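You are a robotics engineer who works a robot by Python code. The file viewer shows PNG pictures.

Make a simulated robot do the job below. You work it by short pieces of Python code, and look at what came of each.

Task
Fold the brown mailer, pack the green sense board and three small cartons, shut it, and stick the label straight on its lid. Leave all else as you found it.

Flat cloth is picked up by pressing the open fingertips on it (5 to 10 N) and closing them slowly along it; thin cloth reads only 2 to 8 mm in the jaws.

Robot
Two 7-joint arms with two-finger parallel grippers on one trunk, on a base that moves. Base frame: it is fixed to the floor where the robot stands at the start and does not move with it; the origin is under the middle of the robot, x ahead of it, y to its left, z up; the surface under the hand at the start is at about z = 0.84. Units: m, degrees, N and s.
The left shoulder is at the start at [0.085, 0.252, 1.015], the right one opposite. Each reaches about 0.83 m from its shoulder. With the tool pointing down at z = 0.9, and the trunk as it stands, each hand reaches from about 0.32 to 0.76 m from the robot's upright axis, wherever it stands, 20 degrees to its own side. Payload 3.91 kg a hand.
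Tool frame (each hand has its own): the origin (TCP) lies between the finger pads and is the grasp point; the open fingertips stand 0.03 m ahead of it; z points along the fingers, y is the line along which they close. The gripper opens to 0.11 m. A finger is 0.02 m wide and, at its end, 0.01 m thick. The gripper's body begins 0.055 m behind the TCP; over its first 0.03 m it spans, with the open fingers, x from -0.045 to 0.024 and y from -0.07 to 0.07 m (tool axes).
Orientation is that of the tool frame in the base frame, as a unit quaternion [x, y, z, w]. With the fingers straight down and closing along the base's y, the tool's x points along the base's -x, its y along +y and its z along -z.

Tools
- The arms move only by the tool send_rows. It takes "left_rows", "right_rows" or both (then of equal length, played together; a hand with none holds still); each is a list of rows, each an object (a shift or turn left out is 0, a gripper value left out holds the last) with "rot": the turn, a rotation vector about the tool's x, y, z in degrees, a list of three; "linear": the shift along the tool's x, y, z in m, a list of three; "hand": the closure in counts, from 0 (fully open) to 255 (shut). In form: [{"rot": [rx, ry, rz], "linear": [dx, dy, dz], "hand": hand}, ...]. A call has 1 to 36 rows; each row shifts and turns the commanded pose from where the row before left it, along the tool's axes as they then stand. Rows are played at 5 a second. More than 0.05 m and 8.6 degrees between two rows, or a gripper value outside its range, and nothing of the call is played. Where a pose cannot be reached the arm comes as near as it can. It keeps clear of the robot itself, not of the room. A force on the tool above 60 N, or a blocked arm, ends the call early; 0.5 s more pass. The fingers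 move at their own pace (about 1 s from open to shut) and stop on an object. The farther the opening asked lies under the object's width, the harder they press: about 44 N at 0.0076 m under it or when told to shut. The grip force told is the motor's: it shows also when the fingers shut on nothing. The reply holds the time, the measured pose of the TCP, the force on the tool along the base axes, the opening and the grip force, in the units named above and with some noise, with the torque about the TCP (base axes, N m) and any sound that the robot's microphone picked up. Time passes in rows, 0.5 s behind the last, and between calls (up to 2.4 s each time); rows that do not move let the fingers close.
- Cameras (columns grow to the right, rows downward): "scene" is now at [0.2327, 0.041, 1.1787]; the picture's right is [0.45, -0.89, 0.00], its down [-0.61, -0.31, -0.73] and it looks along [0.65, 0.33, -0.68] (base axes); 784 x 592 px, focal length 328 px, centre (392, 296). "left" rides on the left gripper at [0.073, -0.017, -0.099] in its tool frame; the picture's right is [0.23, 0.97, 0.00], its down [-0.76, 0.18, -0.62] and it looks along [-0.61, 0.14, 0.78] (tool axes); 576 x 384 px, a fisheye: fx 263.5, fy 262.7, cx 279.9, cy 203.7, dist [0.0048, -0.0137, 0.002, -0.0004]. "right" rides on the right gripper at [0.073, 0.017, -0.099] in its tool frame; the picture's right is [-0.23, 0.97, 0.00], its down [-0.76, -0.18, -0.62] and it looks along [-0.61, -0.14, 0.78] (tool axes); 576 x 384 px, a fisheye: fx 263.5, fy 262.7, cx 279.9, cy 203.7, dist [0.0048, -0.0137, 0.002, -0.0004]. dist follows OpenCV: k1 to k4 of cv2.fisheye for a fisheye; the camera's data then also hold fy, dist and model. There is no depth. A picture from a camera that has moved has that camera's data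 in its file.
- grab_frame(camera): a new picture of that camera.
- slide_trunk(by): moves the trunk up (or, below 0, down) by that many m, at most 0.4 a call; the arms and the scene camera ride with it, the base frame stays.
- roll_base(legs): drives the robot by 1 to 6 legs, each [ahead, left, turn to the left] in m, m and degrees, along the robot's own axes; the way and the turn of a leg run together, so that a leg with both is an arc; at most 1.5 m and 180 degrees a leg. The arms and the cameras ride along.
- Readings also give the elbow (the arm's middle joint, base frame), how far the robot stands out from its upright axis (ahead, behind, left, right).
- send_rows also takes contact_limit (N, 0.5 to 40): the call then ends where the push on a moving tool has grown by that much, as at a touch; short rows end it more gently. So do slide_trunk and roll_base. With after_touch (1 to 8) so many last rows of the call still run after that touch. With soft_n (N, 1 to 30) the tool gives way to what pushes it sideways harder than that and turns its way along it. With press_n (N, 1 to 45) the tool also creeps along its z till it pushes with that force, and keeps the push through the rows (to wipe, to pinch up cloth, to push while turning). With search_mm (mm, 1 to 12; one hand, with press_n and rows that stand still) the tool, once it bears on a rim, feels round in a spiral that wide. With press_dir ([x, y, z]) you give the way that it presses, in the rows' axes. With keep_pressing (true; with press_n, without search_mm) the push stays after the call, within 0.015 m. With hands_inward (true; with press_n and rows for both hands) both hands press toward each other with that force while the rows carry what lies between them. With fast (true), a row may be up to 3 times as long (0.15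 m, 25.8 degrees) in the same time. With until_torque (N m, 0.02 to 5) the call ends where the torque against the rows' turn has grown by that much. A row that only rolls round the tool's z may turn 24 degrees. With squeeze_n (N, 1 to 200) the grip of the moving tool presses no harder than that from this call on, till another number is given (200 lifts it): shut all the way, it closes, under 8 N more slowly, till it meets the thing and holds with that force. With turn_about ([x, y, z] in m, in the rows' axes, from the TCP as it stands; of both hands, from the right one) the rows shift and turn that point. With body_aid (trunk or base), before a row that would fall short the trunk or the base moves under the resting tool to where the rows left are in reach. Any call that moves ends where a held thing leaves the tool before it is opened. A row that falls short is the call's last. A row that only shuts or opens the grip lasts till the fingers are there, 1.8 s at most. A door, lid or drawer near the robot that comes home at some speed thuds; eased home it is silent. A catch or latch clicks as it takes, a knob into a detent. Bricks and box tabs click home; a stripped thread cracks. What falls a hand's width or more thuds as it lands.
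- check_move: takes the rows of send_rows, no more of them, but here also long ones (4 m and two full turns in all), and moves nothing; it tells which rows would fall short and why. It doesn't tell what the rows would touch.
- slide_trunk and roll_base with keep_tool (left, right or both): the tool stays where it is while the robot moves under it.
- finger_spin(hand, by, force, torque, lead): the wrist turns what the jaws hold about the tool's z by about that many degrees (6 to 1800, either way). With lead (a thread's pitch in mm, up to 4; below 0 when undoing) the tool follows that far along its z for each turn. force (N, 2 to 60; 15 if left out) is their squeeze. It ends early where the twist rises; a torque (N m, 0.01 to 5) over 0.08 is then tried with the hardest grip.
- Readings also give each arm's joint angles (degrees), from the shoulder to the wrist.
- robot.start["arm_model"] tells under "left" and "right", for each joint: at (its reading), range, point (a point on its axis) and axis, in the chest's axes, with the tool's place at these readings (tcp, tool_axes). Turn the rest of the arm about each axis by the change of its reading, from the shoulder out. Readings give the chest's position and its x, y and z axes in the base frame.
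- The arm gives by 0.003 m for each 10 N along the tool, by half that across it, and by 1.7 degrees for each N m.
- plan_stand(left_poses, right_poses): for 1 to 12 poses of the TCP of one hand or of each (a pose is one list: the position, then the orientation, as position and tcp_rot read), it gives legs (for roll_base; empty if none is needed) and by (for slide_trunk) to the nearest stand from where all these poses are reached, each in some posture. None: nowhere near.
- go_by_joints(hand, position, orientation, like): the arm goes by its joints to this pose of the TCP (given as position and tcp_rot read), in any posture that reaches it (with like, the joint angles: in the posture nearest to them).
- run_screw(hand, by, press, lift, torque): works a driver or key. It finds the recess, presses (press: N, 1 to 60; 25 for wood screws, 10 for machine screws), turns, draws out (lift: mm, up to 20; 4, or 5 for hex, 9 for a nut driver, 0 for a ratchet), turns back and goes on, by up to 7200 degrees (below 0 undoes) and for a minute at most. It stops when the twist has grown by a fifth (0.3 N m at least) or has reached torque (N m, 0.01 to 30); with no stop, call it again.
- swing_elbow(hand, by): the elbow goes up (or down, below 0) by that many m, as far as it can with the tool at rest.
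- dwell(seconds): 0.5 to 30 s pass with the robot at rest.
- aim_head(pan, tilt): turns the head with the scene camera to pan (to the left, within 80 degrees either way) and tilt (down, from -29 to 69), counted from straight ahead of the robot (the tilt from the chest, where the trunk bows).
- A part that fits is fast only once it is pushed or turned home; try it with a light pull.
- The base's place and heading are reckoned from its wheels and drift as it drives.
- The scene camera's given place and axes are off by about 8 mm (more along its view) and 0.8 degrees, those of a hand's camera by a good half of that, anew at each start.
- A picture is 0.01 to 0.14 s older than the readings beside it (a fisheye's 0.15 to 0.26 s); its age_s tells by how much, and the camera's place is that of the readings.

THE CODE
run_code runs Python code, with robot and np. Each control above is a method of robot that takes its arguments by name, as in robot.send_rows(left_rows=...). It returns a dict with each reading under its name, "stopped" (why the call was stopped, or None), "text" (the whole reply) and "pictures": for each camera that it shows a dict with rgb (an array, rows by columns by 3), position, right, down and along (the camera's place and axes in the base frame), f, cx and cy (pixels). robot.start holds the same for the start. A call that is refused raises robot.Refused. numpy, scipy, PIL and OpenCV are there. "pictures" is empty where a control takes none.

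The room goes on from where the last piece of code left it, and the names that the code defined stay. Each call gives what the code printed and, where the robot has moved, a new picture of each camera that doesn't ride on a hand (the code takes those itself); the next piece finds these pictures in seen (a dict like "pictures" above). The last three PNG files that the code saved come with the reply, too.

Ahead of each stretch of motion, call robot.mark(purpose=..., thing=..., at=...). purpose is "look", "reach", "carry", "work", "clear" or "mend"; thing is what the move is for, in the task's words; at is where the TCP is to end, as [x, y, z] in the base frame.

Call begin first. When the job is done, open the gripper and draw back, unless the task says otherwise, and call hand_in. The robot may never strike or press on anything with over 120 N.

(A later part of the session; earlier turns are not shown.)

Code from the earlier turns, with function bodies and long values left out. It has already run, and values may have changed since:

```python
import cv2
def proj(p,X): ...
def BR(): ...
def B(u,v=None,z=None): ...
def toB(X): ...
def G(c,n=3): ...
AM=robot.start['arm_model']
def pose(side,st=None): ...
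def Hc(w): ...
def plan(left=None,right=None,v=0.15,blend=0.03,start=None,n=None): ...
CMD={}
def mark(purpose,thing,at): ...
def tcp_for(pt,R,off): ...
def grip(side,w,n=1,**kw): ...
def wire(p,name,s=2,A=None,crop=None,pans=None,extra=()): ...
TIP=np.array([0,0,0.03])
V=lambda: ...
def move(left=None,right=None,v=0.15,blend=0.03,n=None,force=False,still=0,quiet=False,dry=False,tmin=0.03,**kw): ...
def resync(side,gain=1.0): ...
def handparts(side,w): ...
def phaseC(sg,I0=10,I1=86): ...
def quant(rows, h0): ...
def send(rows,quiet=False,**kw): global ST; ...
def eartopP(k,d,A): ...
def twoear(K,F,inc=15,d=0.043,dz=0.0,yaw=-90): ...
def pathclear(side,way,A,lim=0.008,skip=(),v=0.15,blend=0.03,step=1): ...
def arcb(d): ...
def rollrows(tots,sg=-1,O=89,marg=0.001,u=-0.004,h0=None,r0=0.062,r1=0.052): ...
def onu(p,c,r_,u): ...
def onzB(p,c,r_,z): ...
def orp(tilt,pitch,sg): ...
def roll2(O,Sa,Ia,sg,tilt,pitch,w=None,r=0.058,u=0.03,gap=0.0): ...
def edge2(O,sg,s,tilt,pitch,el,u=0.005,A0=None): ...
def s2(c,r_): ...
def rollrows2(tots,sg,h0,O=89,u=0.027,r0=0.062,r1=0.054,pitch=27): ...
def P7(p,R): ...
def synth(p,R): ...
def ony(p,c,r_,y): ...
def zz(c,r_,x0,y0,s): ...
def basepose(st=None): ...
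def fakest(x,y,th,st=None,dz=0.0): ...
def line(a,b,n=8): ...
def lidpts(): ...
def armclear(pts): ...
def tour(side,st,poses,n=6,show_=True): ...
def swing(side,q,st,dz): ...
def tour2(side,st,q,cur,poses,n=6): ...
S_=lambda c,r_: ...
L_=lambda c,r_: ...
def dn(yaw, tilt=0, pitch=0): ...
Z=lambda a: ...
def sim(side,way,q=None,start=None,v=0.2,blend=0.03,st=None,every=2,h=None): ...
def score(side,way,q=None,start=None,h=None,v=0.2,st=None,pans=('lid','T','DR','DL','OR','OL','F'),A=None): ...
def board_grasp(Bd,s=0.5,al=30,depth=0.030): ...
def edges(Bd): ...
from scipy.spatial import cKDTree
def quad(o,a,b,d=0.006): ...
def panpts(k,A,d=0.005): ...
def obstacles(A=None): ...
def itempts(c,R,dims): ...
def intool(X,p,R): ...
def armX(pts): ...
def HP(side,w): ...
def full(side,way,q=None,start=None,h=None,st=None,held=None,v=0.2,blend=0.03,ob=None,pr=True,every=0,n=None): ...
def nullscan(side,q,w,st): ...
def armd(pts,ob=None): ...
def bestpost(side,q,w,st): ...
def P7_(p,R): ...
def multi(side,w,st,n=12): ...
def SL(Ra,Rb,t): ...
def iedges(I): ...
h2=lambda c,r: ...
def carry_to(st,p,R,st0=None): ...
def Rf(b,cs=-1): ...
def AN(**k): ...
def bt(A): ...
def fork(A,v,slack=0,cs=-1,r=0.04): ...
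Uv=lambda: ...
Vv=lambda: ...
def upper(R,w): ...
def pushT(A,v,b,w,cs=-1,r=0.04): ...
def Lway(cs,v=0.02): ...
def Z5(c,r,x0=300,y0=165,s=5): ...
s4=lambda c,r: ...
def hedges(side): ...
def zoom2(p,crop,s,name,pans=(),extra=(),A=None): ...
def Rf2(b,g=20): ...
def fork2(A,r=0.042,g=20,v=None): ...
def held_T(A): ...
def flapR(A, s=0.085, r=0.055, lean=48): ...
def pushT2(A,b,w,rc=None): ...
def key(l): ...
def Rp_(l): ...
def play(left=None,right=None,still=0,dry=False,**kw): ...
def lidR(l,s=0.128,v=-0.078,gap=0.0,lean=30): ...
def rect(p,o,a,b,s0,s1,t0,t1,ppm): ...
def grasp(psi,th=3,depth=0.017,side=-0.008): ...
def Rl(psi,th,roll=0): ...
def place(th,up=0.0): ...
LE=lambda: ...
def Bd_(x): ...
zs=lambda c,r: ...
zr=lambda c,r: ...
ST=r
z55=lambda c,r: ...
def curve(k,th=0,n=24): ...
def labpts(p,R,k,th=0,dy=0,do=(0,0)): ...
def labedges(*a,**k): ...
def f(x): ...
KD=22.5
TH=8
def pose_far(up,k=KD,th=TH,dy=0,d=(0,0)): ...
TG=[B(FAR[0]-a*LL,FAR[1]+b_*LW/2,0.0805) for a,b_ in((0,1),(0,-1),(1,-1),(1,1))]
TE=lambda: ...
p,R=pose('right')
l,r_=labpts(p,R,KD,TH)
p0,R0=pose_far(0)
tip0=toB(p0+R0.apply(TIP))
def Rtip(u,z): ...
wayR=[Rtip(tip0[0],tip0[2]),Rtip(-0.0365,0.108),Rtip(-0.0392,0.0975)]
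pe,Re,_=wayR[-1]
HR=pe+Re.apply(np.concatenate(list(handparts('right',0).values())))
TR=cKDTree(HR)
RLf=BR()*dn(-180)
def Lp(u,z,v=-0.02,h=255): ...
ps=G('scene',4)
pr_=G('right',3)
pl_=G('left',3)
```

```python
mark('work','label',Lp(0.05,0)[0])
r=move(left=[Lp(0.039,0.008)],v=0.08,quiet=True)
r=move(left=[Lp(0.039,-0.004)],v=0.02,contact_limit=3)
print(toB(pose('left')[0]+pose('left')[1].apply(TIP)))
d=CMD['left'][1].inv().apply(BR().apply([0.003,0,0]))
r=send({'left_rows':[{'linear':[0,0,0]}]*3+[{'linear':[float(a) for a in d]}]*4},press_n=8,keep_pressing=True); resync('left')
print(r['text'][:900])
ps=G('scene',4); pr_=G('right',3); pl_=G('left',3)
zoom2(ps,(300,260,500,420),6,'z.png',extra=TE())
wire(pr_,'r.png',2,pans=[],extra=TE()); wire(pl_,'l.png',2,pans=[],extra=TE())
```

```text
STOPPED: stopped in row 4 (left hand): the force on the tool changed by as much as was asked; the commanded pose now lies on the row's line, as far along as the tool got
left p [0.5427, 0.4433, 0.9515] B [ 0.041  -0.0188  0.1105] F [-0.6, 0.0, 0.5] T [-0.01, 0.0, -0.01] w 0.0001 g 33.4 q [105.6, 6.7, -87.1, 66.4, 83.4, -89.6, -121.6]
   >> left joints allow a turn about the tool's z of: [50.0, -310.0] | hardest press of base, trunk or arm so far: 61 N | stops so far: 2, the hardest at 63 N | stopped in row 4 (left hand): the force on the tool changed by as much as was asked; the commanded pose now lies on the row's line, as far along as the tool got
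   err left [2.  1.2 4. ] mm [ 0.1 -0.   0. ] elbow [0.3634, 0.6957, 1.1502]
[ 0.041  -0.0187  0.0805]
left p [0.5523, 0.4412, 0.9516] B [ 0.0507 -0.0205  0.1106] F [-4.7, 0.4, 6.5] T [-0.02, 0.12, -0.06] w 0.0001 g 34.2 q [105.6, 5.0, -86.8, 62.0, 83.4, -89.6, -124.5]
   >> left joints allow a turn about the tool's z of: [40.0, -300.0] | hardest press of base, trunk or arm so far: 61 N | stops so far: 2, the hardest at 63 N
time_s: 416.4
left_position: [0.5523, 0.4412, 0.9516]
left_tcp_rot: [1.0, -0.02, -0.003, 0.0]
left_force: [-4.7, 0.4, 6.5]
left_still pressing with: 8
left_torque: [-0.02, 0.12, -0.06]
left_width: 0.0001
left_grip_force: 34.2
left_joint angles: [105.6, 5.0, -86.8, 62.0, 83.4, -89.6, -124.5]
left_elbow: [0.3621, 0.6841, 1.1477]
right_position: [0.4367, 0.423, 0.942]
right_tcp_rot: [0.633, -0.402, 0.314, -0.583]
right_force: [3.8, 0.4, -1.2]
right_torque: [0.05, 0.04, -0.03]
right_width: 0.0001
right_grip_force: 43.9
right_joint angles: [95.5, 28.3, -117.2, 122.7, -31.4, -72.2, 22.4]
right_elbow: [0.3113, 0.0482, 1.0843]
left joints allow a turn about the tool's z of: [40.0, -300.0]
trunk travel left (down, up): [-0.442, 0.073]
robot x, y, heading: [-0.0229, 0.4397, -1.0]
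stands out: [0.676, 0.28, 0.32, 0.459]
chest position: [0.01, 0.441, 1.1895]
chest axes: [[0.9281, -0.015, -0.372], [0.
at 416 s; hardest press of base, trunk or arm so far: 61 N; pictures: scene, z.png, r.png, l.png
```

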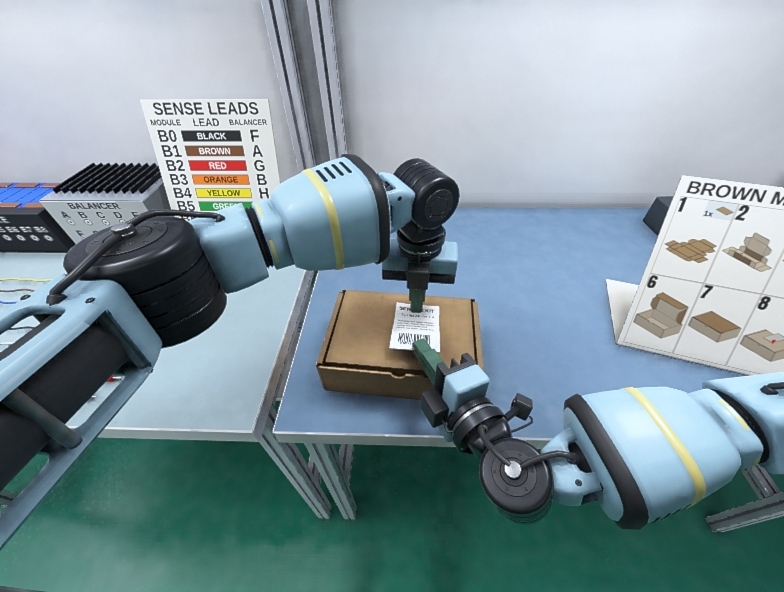

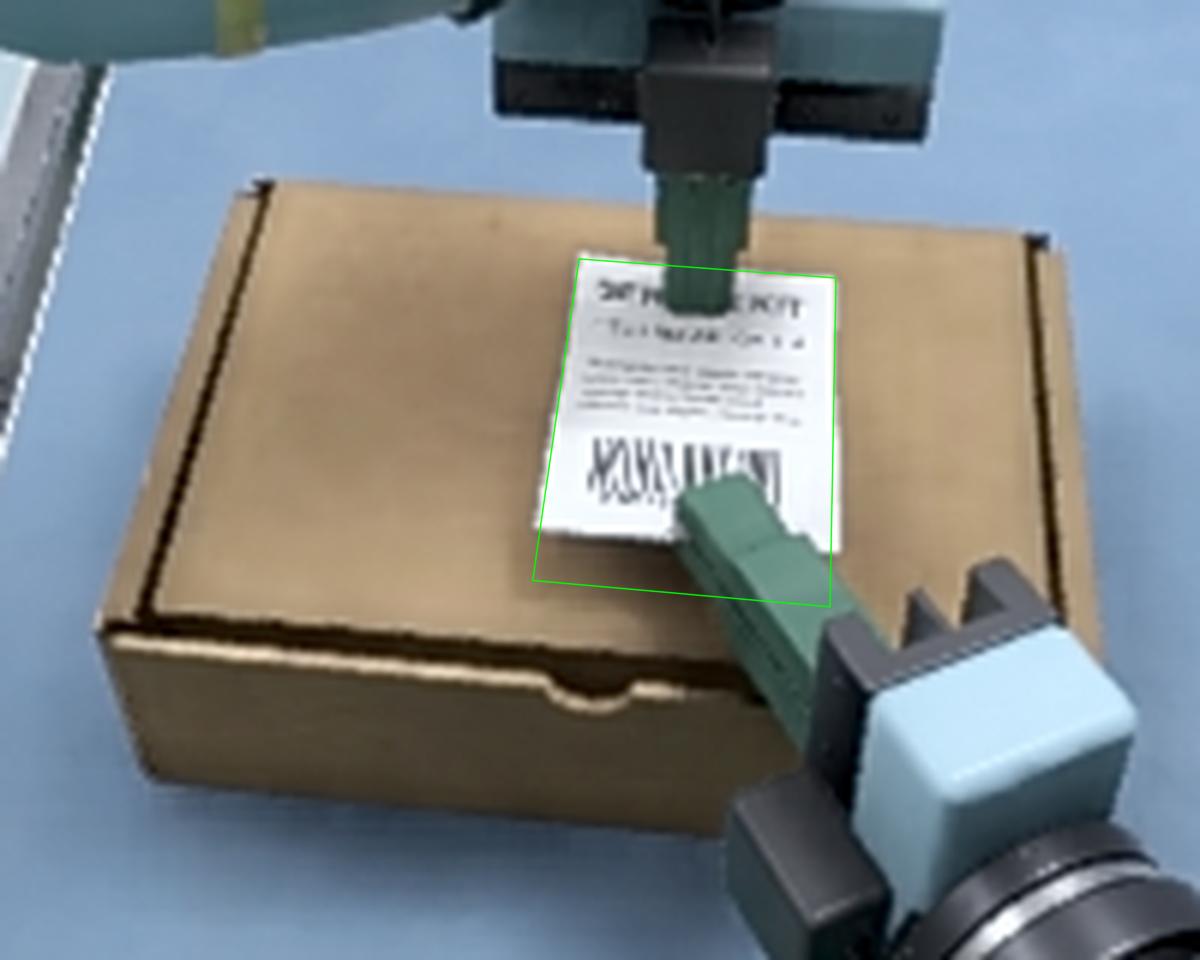

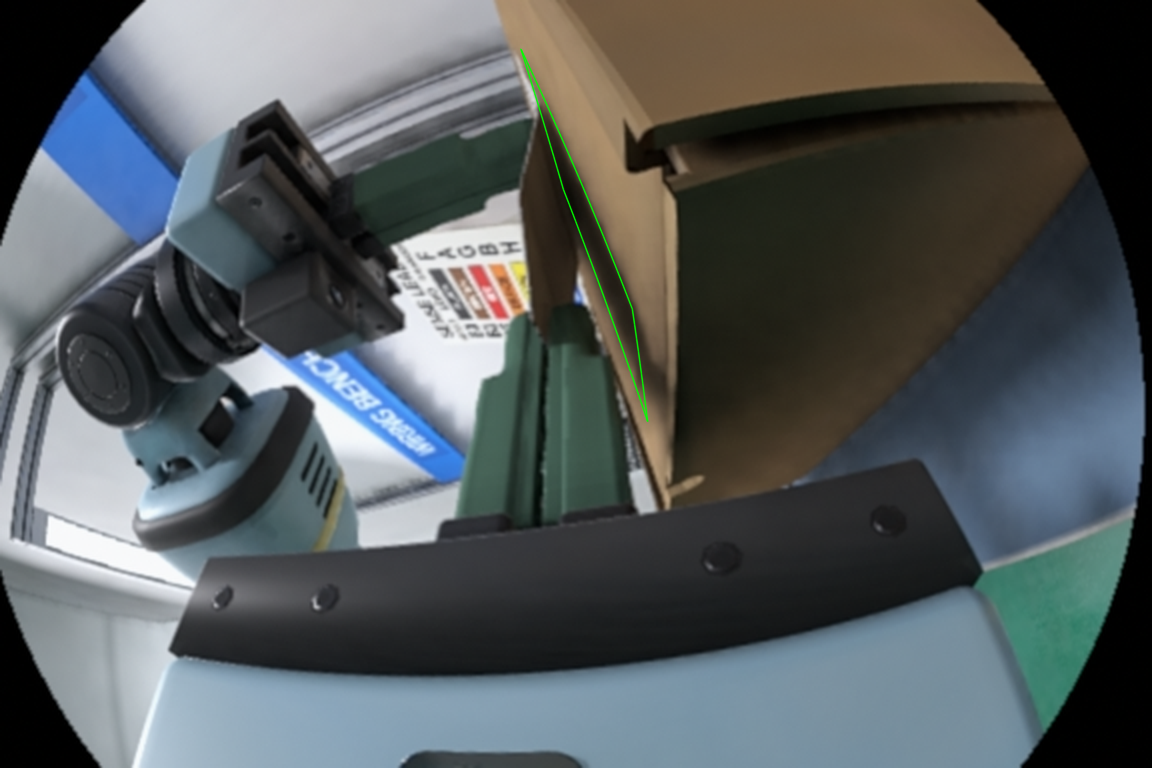

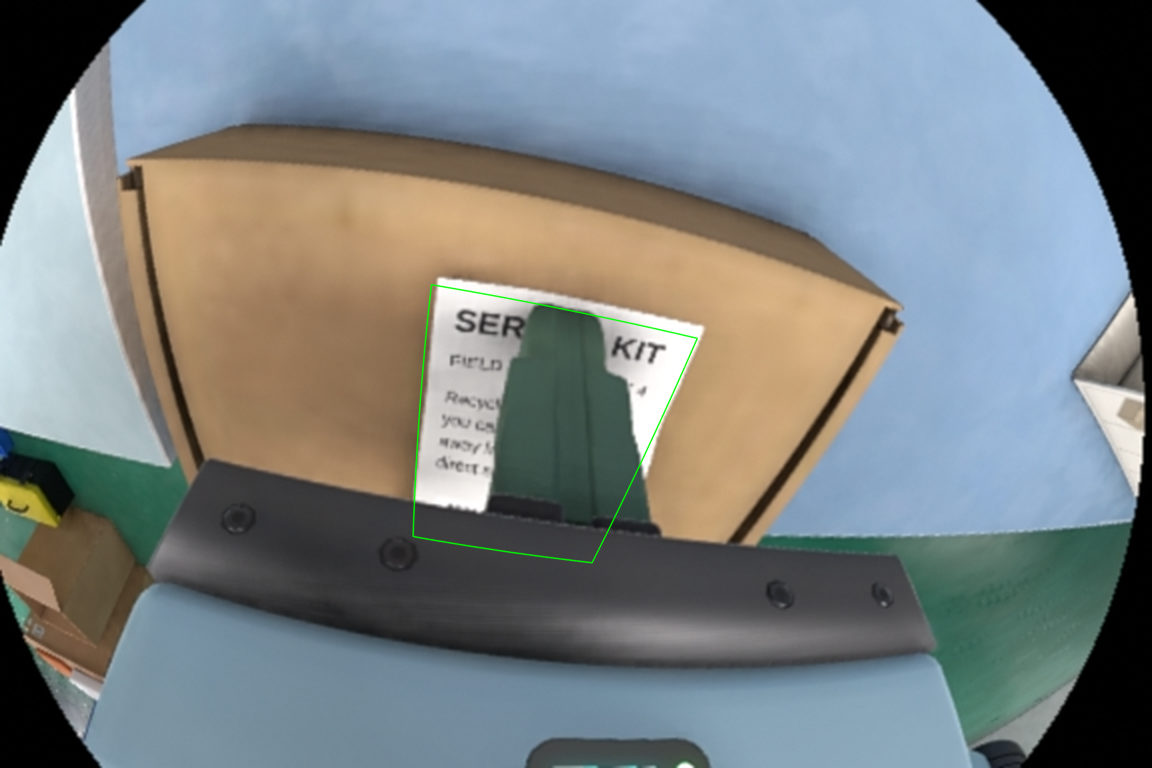

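```python
pr_=G('right',6); pl_=G('left',6)
zoom2(pr_,(220,0,360,200),6,'r.png'); zoom2(pl_,(180,110,380,270),6,'l.png')
```

```text
at 416 s; hardest press of base, trunk or arm so far: 61 N; pictures: r.png, l.png
```

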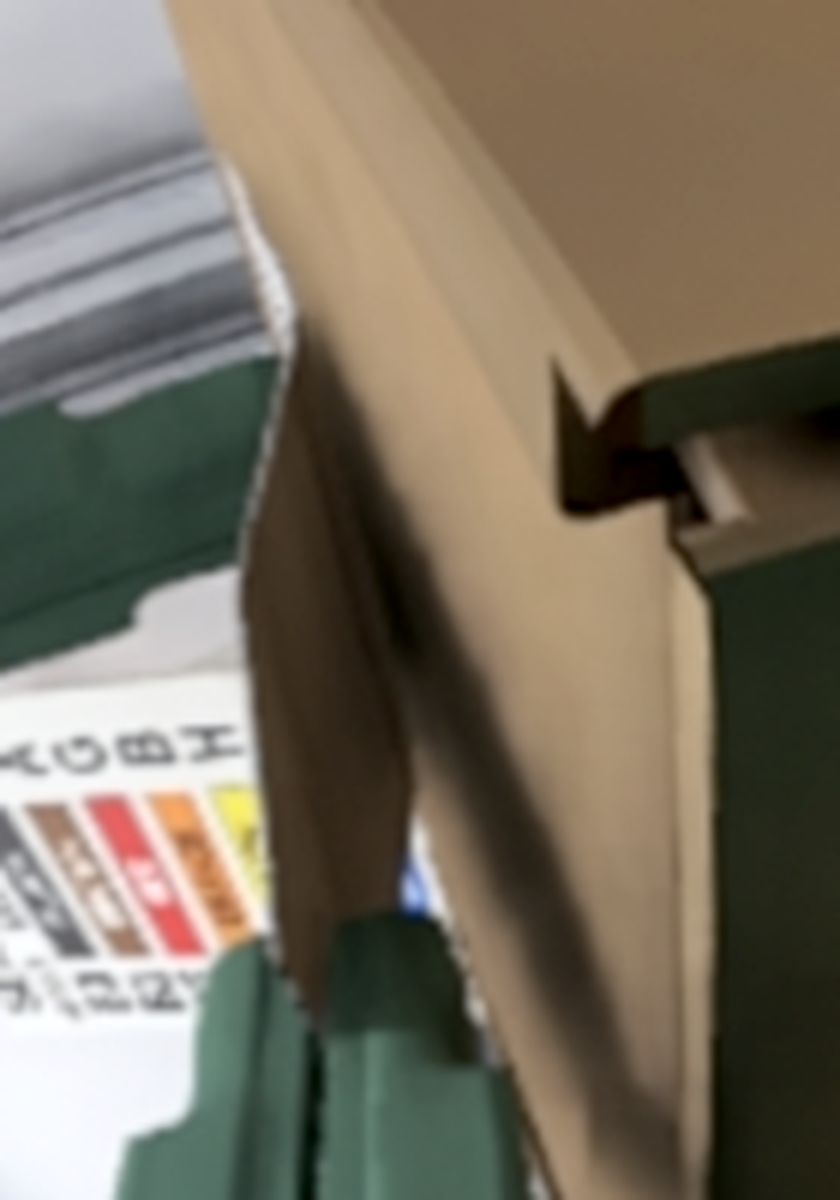

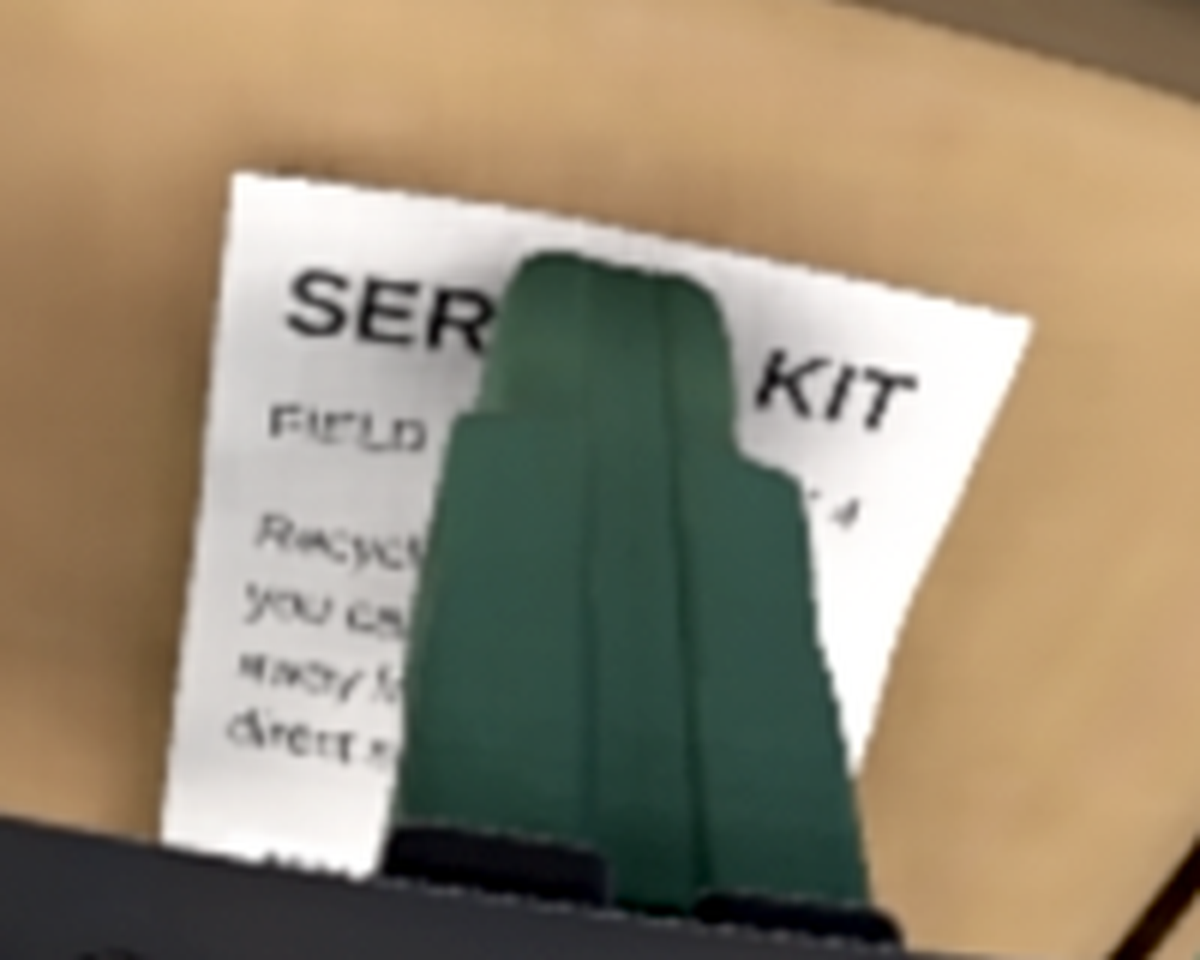

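```python
def Rt(u,v,z,w): return (tcp_for(B(u,v,z),R0,TIP),R0,Hc(w))
wayR2=[Rt(-0.0395,tip0[1],0.0995,0.006),Rt(-0.062,tip0[1]-0.002,0.1015,0.010),Rt(-0.095,-0.055,0.112,0.02)]
full('right',wayR2,v=0.08,blend=0.004,every=1)
pe,Re,_=wayR2[-1]; TR=cKDTree(pe+Re.apply(np.concatenate(list(handparts('right',0.02).values()))))
for w in(0,0.045):
    p_,R_,_=Lp(-0.05,0); print(w,{nm:int(1e3*TR.query(p_+R_.apply(pts))[0].min()) for nm,pts in handparts('left',w).items()})
move(right=wayR2,v=0.08,blend=0.004,dry=True)
rows,seqs=plan(None,wayR2,0.08,0.004,CMD,None)
for s_,x in zip(seqs['right'],quant(rows['right_rows'],255)): print(toB(s_[0]+s_[1].apply(TIP)).round(4),round(s_[2]),x.get('hand'))
```

```text
0 [0.432 0.423 0.944] [  95.   29. -117.  124.  -32.  -73.   22.] elb [0.31 0.05 1.08] {'hand-lid': 4, 'hand-tray': 6}
    1 [0.418 0.422 0.946] [  95.   29. -118.  126.  -32.  -76.   21.] elb [0.31 0.05 1.08] {'hand-lid': 6, 'hand-tray': 5}
    2 [0.406 0.417 0.948] [  94.   29. -118.  129.  -33.  -77.   20.] elb [0.31 0.04 1.08] {'hand-lid': 7, 'hand-tray': 10}
    3 [0.395 0.409 0.952] [  94.   31. -119.  131.  -34.  -79.   19.] elb [0.3  0.04 1.08] {'hand-lid': 13, 'hand-tray': 10}
    4 [0.385 0.402 0.955] [  94.   32. -120.  134.  -35.  -80.   19.] elb [0.3  0.03 1.08] {'hand-lid': 22, 'hand-tray': 13}
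    5 [0.379 0.398 0.957] [  94.   33. -120.  135.  -36.  -80.   18.] elb [0.3  0.03 1.08] {'hand-lid': 27, 'hand-tray': 17}
right 6 rows {'hand-lid': (4, 0), 'hand-tray': (5, 1)} jm 9 err 0.000 q [  94.   33. -120.  135.  -36.  -80.   18.] elb [0.3  0.03 1.08]
0 {'f+': 37, 'f-': 45, 'body': 30, 'cam': 137, 'wrist': 100}
0.045 {'f+': 27, 'f-': 61, 'body': 30, 'cam': 137, 'wrist': 100}
  arm right table 0.097 board 0.255 q [  94.   33. -120.  135.  -36.  -80.   18.] elbow [0.297 0.026 1.078] maxerr 0.0001
  hand-board 0.288
6 rows; every row is in reach
[-0.0435 -0.028   0.0999] 239 239
[-0.0569 -0.0292  0.101 ] 234 None
[-0.0687 -0.0348  0.1036] 227 227
[-0.0794 -0.043   0.107 ] 220 None
[-0.0898 -0.051   0.1104] 212 None
[-0.095 -0.055  0.112] 209 209
at 416 s; hardest press of base, trunk or arm so far: 61 N; pictures: scene
```

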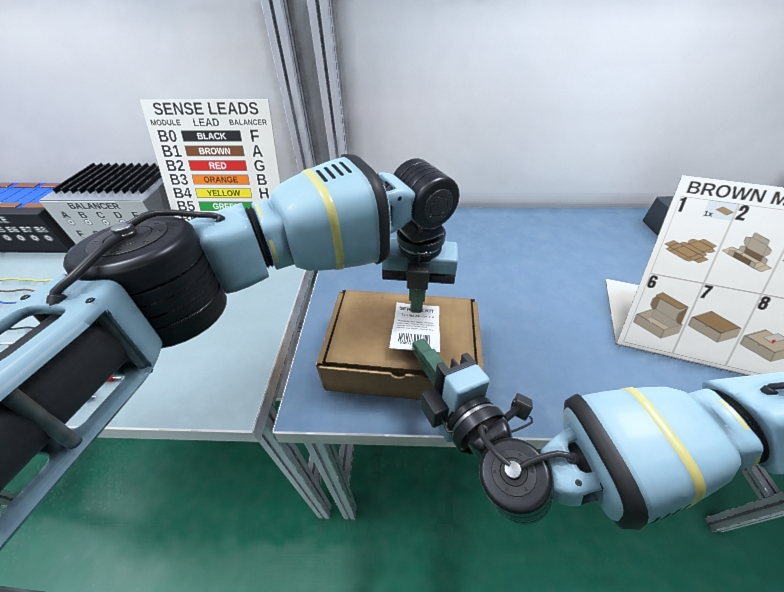

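```python
wayR2=[Rt(-0.0405,tip0[1],0.099,0.006),Rt(-0.062,tip0[1]-0.002,0.1005,0.006),Rt(-0.095,-0.06,0.112,0.02)]
mark('clear','label',wayR2[-1][0])
r=grip('right',0.006); print('L F',r['left_force'],'R F',r['right_force'],r['right_width'])
assert r['right_width']>0.003
r=move(right=wayR2,v=0.06,blend=0.004,still=1); print('L F',r['left_force'],r.get('left_still pressing with'),toB(r['left_position']))
ps=G('scene',4); pr_=G('right',4); pl_=G('left',3)
zoom2(ps,(300,260,500,420),6,'z.png',extra=TE())
zoom2(pr_,(200,0,400,260),4,'r.png'); wire(pl_,'l.png',2,pans=[],extra=TE())
```

```text
right p [0.4368, 0.423, 0.9416] B [-0.064  -0.0431  0.1006] F [-1.0, 0.4, 0.6] T [0.0, 0.01, 0.03] w 0.0063 g 0.2 q [95.5, 28.4, -117.1, 122.6, -31.5, -72.0, 22.5]
   >> right joints allow a turn about the tool's z of: [270.0, -220.0] | hardest press of base, trunk or arm so far: 61 N | stops so far: 2, the hardest at 63 N
L F [-2.9, 0.7, 8.2] R F [-1.0, 0.4, 0.6] 0.0063
right p [0.3793, 0.3918, 0.958] B [-0.1203 -0.0765  0.117 ] F [-0.5, 0.4, 0.4] T [0.01, 0.02, 0.0] w 0.0194 g 0.0 q [94.4, 34.0, -120.6, 135.2, -35.7, -79.3, 18.4]
   >> right joints allow a turn about the tool's z of: [270.0, -220.0] | hardest press of base, trunk or arm so far: 61 N | stops so far: 2, the hardest at 63 N
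   err right [ 0.2 -1.1  1.4] mm [-0.3  0.   0.1] elbow [0.2935, 0.0199, 1.0799]
L F [-2.2, -0.2, 8.2] 8 [ 0.0527 -0.0199  0.1112]
at 420 s; hardest press of base, trunk or arm so far: 61 N; pictures: scene, z.png, r.png, l.png
```

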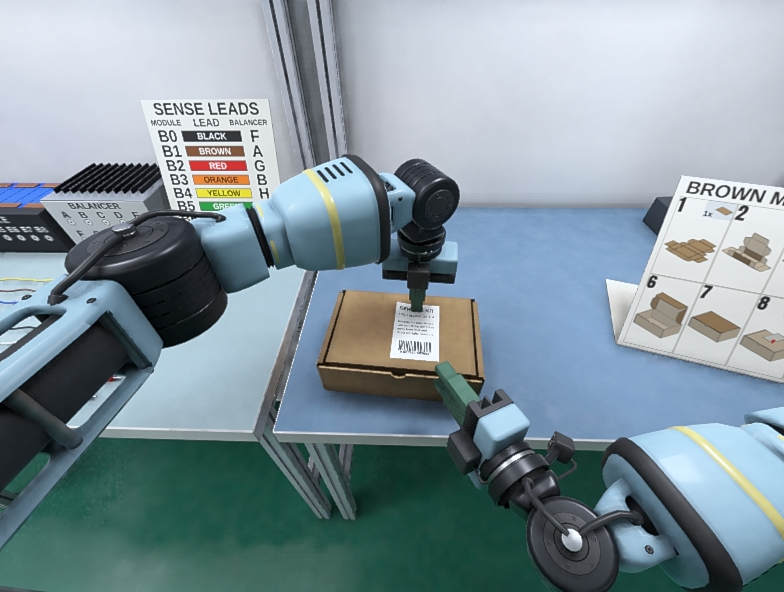

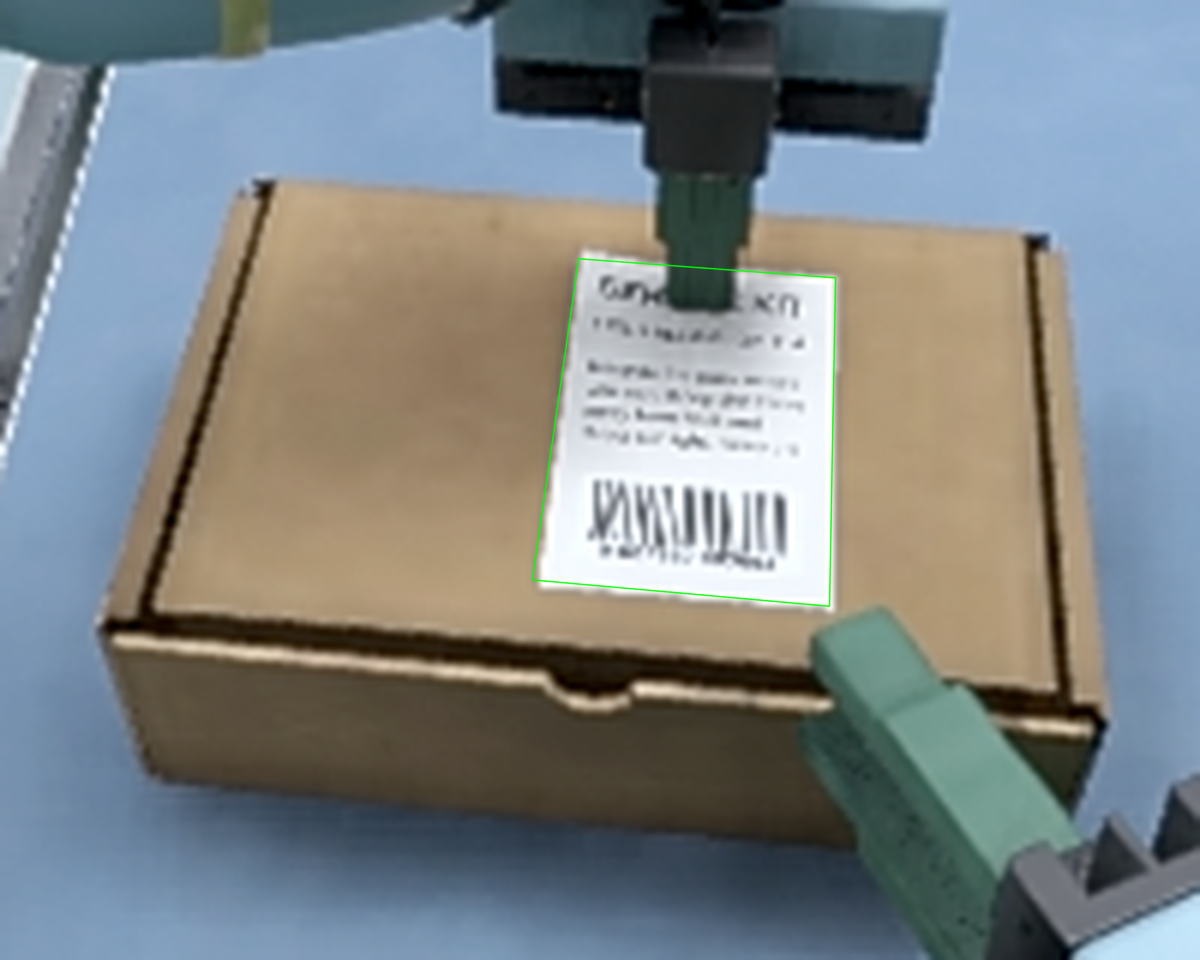

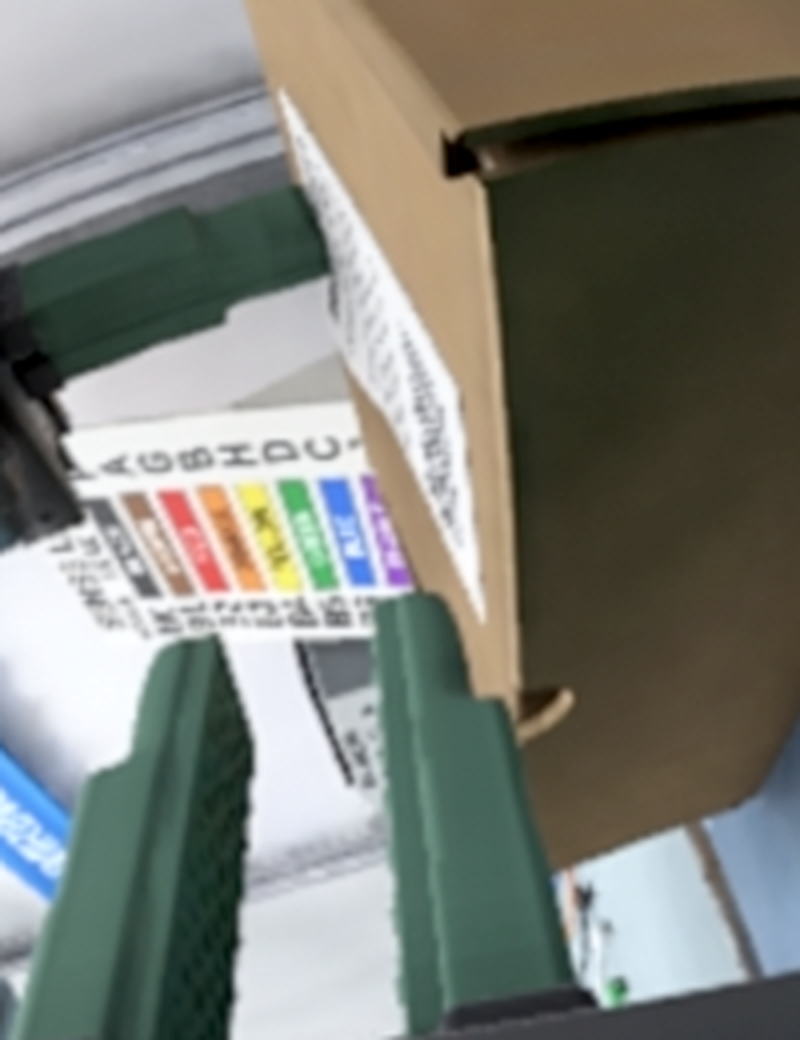

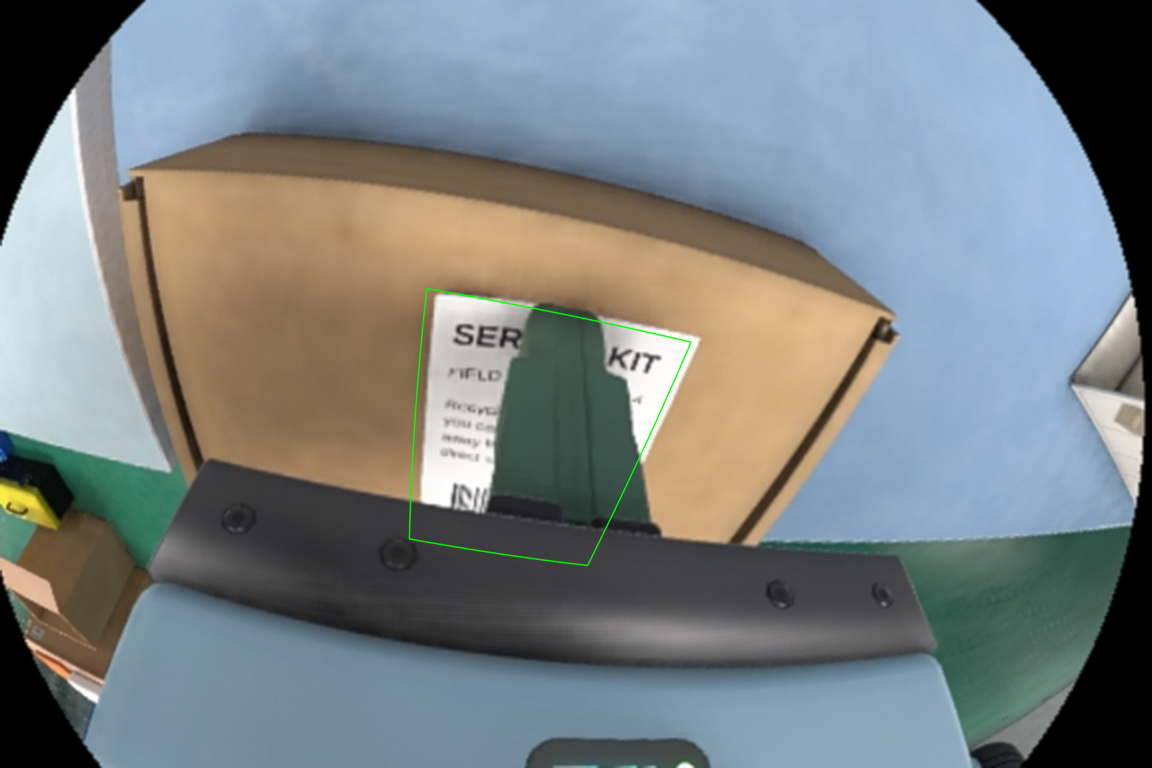

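```python
def wipe(du,dv=0,n=None,N=9,hand=None,step=0.008,keep=True,pre=0):
    R=pose('left')[1]; n=n or max(2,int(np.ceil(np.hypot(du,dv)/step)))
    d=R.inv().apply(BR().apply([du/n,dv/n,0])); rows=[{'linear':[0,0,0]} for i in range(pre)]+[{'linear':[float(a) for a in d]} for i in range(n)]
    if hand is not None: rows[0]['hand']=int(round(hand))
    r=send({'left_rows':rows},press_n=N,keep_pressing=keep,quiet=True); resync('left')
    print('tip',toB(pose('left')[0]+pose('left')[1].apply(TIP)).round(4),'F',r['left_force'],'T',r['left_torque'],'w',r['left_width'],r['stopped'],r.get('sound'))
    return r
def shift(pa,pb,X,h=9):
    out=[]
    for x in X:
        a=proj(pa,np.array([x]))[0]; b=proj(pb,np.array([x]))[0]
        A=cv2.getRectSubPix(cv2.cvtColor(pa['rgb'],cv2.COLOR_RGB2GRAY).astype(np.float32),(2*h+1,2*h+1),tuple(map(float,a)))
        Bm=cv2.getRectSubPix(cv2.cvtColor(pb['rgb'],cv2.COLOR_RGB2GRAY).astype(np.float32),(2*h+25,2*h+25),tuple(map(float,b)))
        A=cv2.resize(A,None,fx=4,fy=4,interpolation=cv2.INTER_CUBIC); Bm=cv2.resize(Bm,None,fx=4,fy=4,interpolation=cv2.INTER_CUBIC)
        m=cv2.matchTemplate(Bm,A,cv2.TM_CCOEFF_NORMED); _,mx,_,l=cv2.minMaxLoc(m); out.append([(l[0]-48)/4,(l[1]-48)/4,mx])
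    return np.array(out)
CK=[B(-0.08,0.12,0.08),B(-0.085,0.12,0.0),B(-0.085,0,0.075),TG[3],TG[2]]
ps0=ps
mark('work','label',Lp(-0.048,0)[0])
r=wipe(-0.03,N=9)
ps=G('scene',2); sh=shift(ps0,ps,CK); print(sh.round(2))
if np.abs(sh[:,:2]).max()<=1.6 and not r['stopped']:
    t=toB(pose('left')[0]); r=wipe(-0.047-t[0],-0.0205-t[1],N=9)
ps=G('scene',4); pr_=G('right',4); pl_=G('left',3); print(shift(ps0,ps,CK).round(2))
zoom2(ps,(300,260,500,420),6,'z.png',extra=TE())
zoom2(pr_,(200,0,400,260),4,'r.png'); wire(pl_,'l.png',2,pans=[],extra=TE())
```

```text
tip [ 0.0239 -0.0193  0.0797] F [3.5, 0.4, 7.5] T [-0.02, -0.18, 0.03] w 0.0001 None None
[[-0.5   0.75  0.83]
 [-0.25  0.5   0.99]
 [ 0.    1.    0.43]
 [-0.75  4.75  0.99]
 [ 0.    4.    0.93]]
[[-0.5   0.75  0.83]
 [-0.25  0.5   0.99]
 [ 0.    1.    0.43]
 [-0.75  4.75  0.99]
 [ 0.    4.    0.93]]
at 422 s; hardest press of base, trunk or arm so far: 61 N; pictures: scene, z.png, r.png, l.png
```

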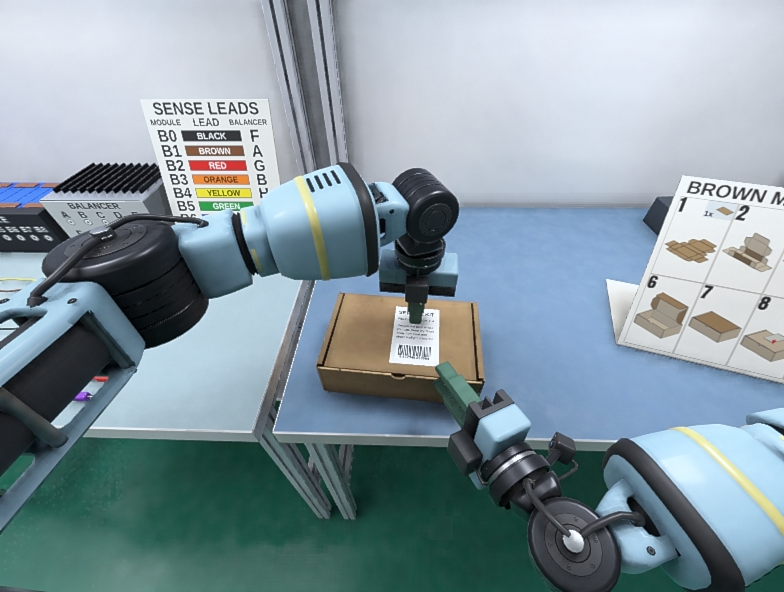

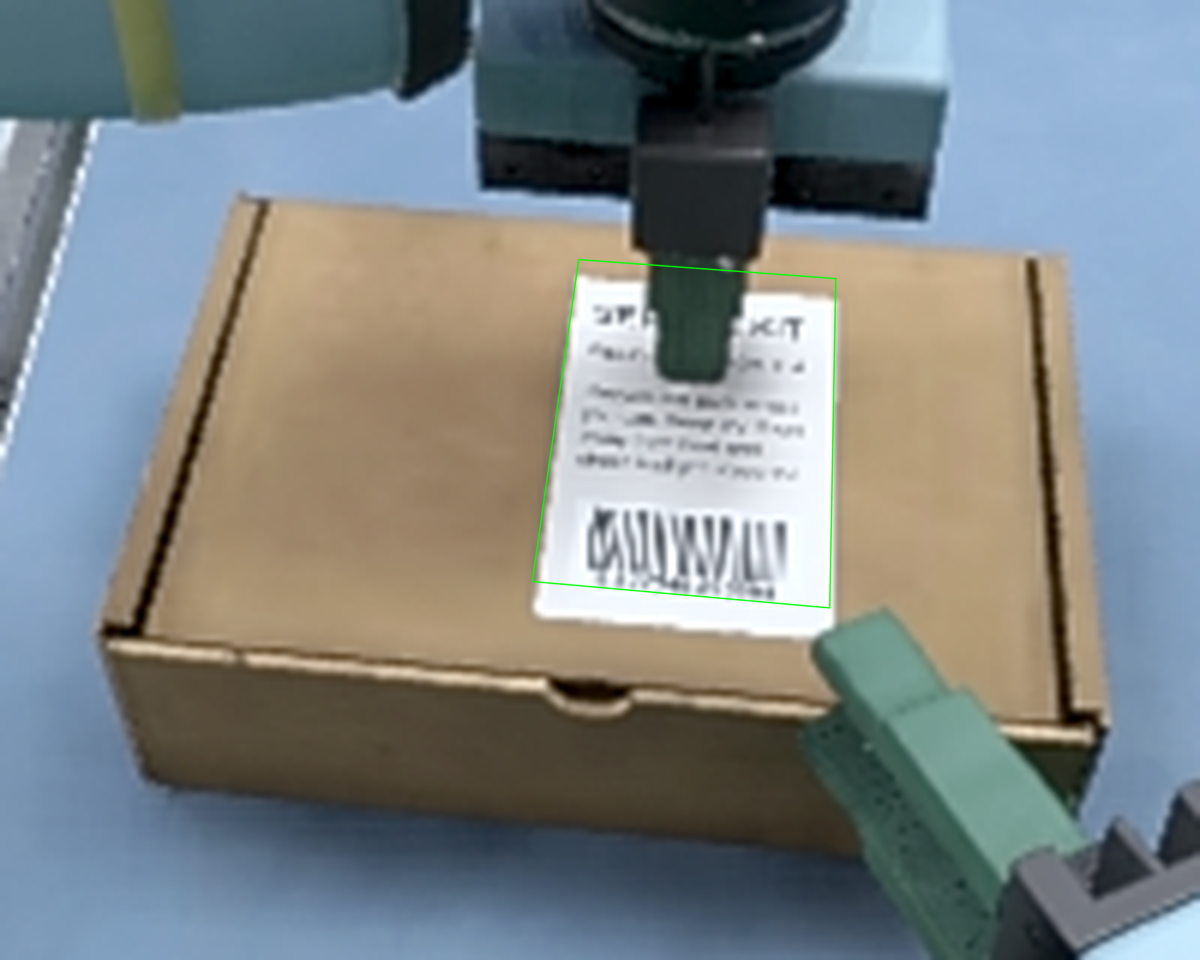

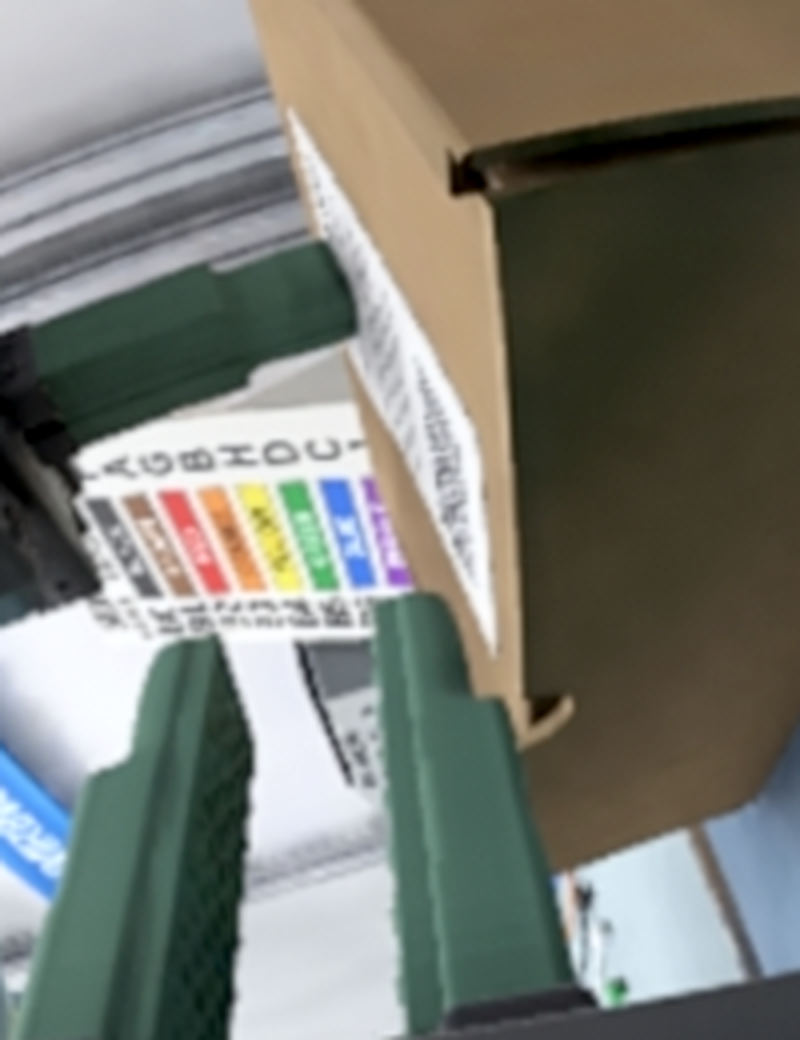

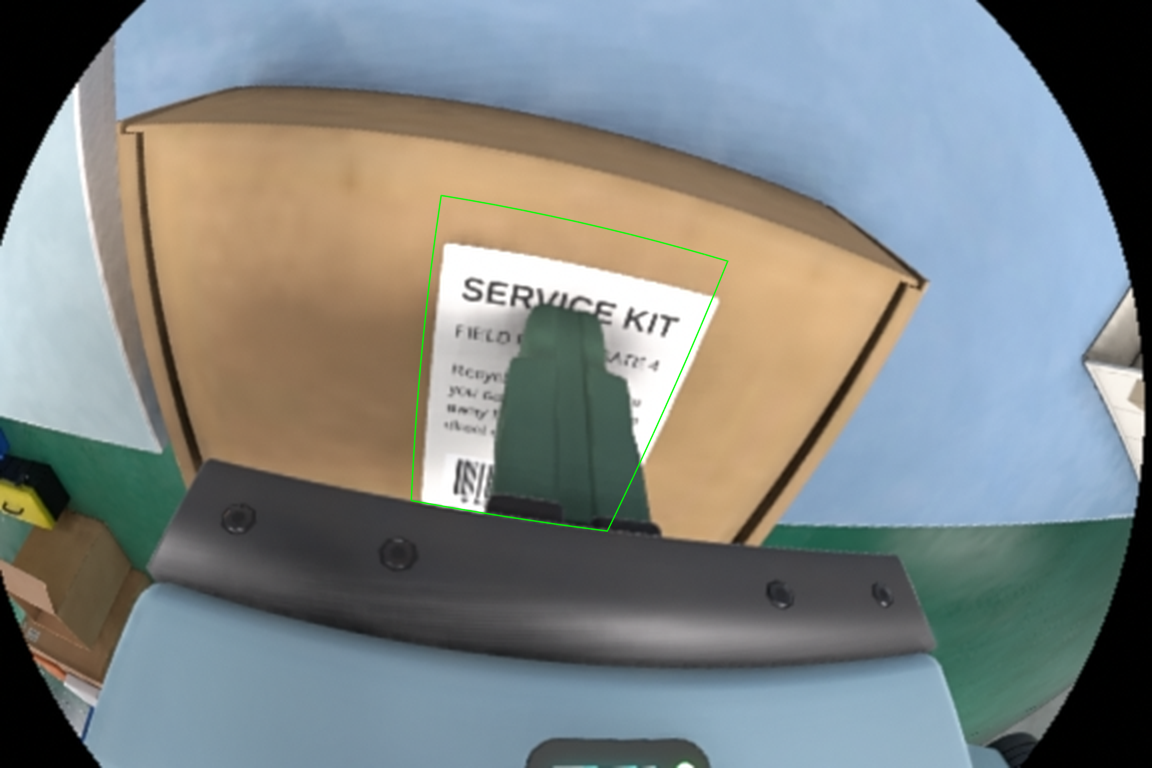

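```python
mark('work','label',Lp(-0.055,0)[0])
t=toB(pose('left')[0]); r=wipe(-0.056-t[0],-0.0205-t[1],N=9,keep=False)
ps1=G('scene',2); print(shift(ps0,ps1,CK).round(2))
VL=-0.021
h2_=Hc(0.027)
mark('reach','label',Lp(0.048,0.0,VL)[0])
r=move(left=[Lp(-0.054,0.010,VL,255),Lp(0.0,0.016,VL,h2_),Lp(0.048,0.007,VL,h2_)],v=0.12,blend=0.006)
ps=G('scene',4); pr_=G('right',4); pl_=G('left',3); print(shift(ps0,ps,CK).round(2))
zoom2(ps,(300,260,500,420),6,'z.png',extra=TE())
zoom2(pr_,(200,0,400,260),4,'r.png'); wire(pl_,'l.png',2,pans=[],extra=TE())
```

```text
tip [-0.0582 -0.0199  0.0774] F [3.7, 0.7, 7.2] T [0.04, -0.2, -0.01] w 0.0001 None None
[[-1.    1.75  0.77]
 [-0.75  1.5   0.99]
 [-1.    2.75  0.47]
 [-1.25  5.5   0.92]
 [-0.5   5.5   0.89]]
left p [0.5485, 0.4416, 0.9585] B [ 0.0469 -0.0203  0.1175] F [-0.1, -1.1, -1.0] T [-0.01, 0.02, 0.0] w 0.0269 g 0.0 q [104.8, 5.1, -83.9, 62.8, 82.1, -91.7, -124.2]
   >> left joints allow a turn about the tool's z of: [40.0, -300.0] | hardest press of base, trunk or arm so far: 61 N | stops so far: 2, the hardest at 63 N
   err left [-1.1  0.7 -0. ] mm [-0.3  0.8 -0.2] elbow [0.3651, 0.6894, 1.145]
[[-1.25  1.75  0.76]
 [-1.    1.25  1.  ]
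 [-0.75  2.5   0.41]
 [-1.25  5.75  0.99]
 [-1.    5.75  0.88]]
at 426 s; hardest press of base, trunk or arm so far: 61 N; pictures: scene, z.png, r.png, l.png
```

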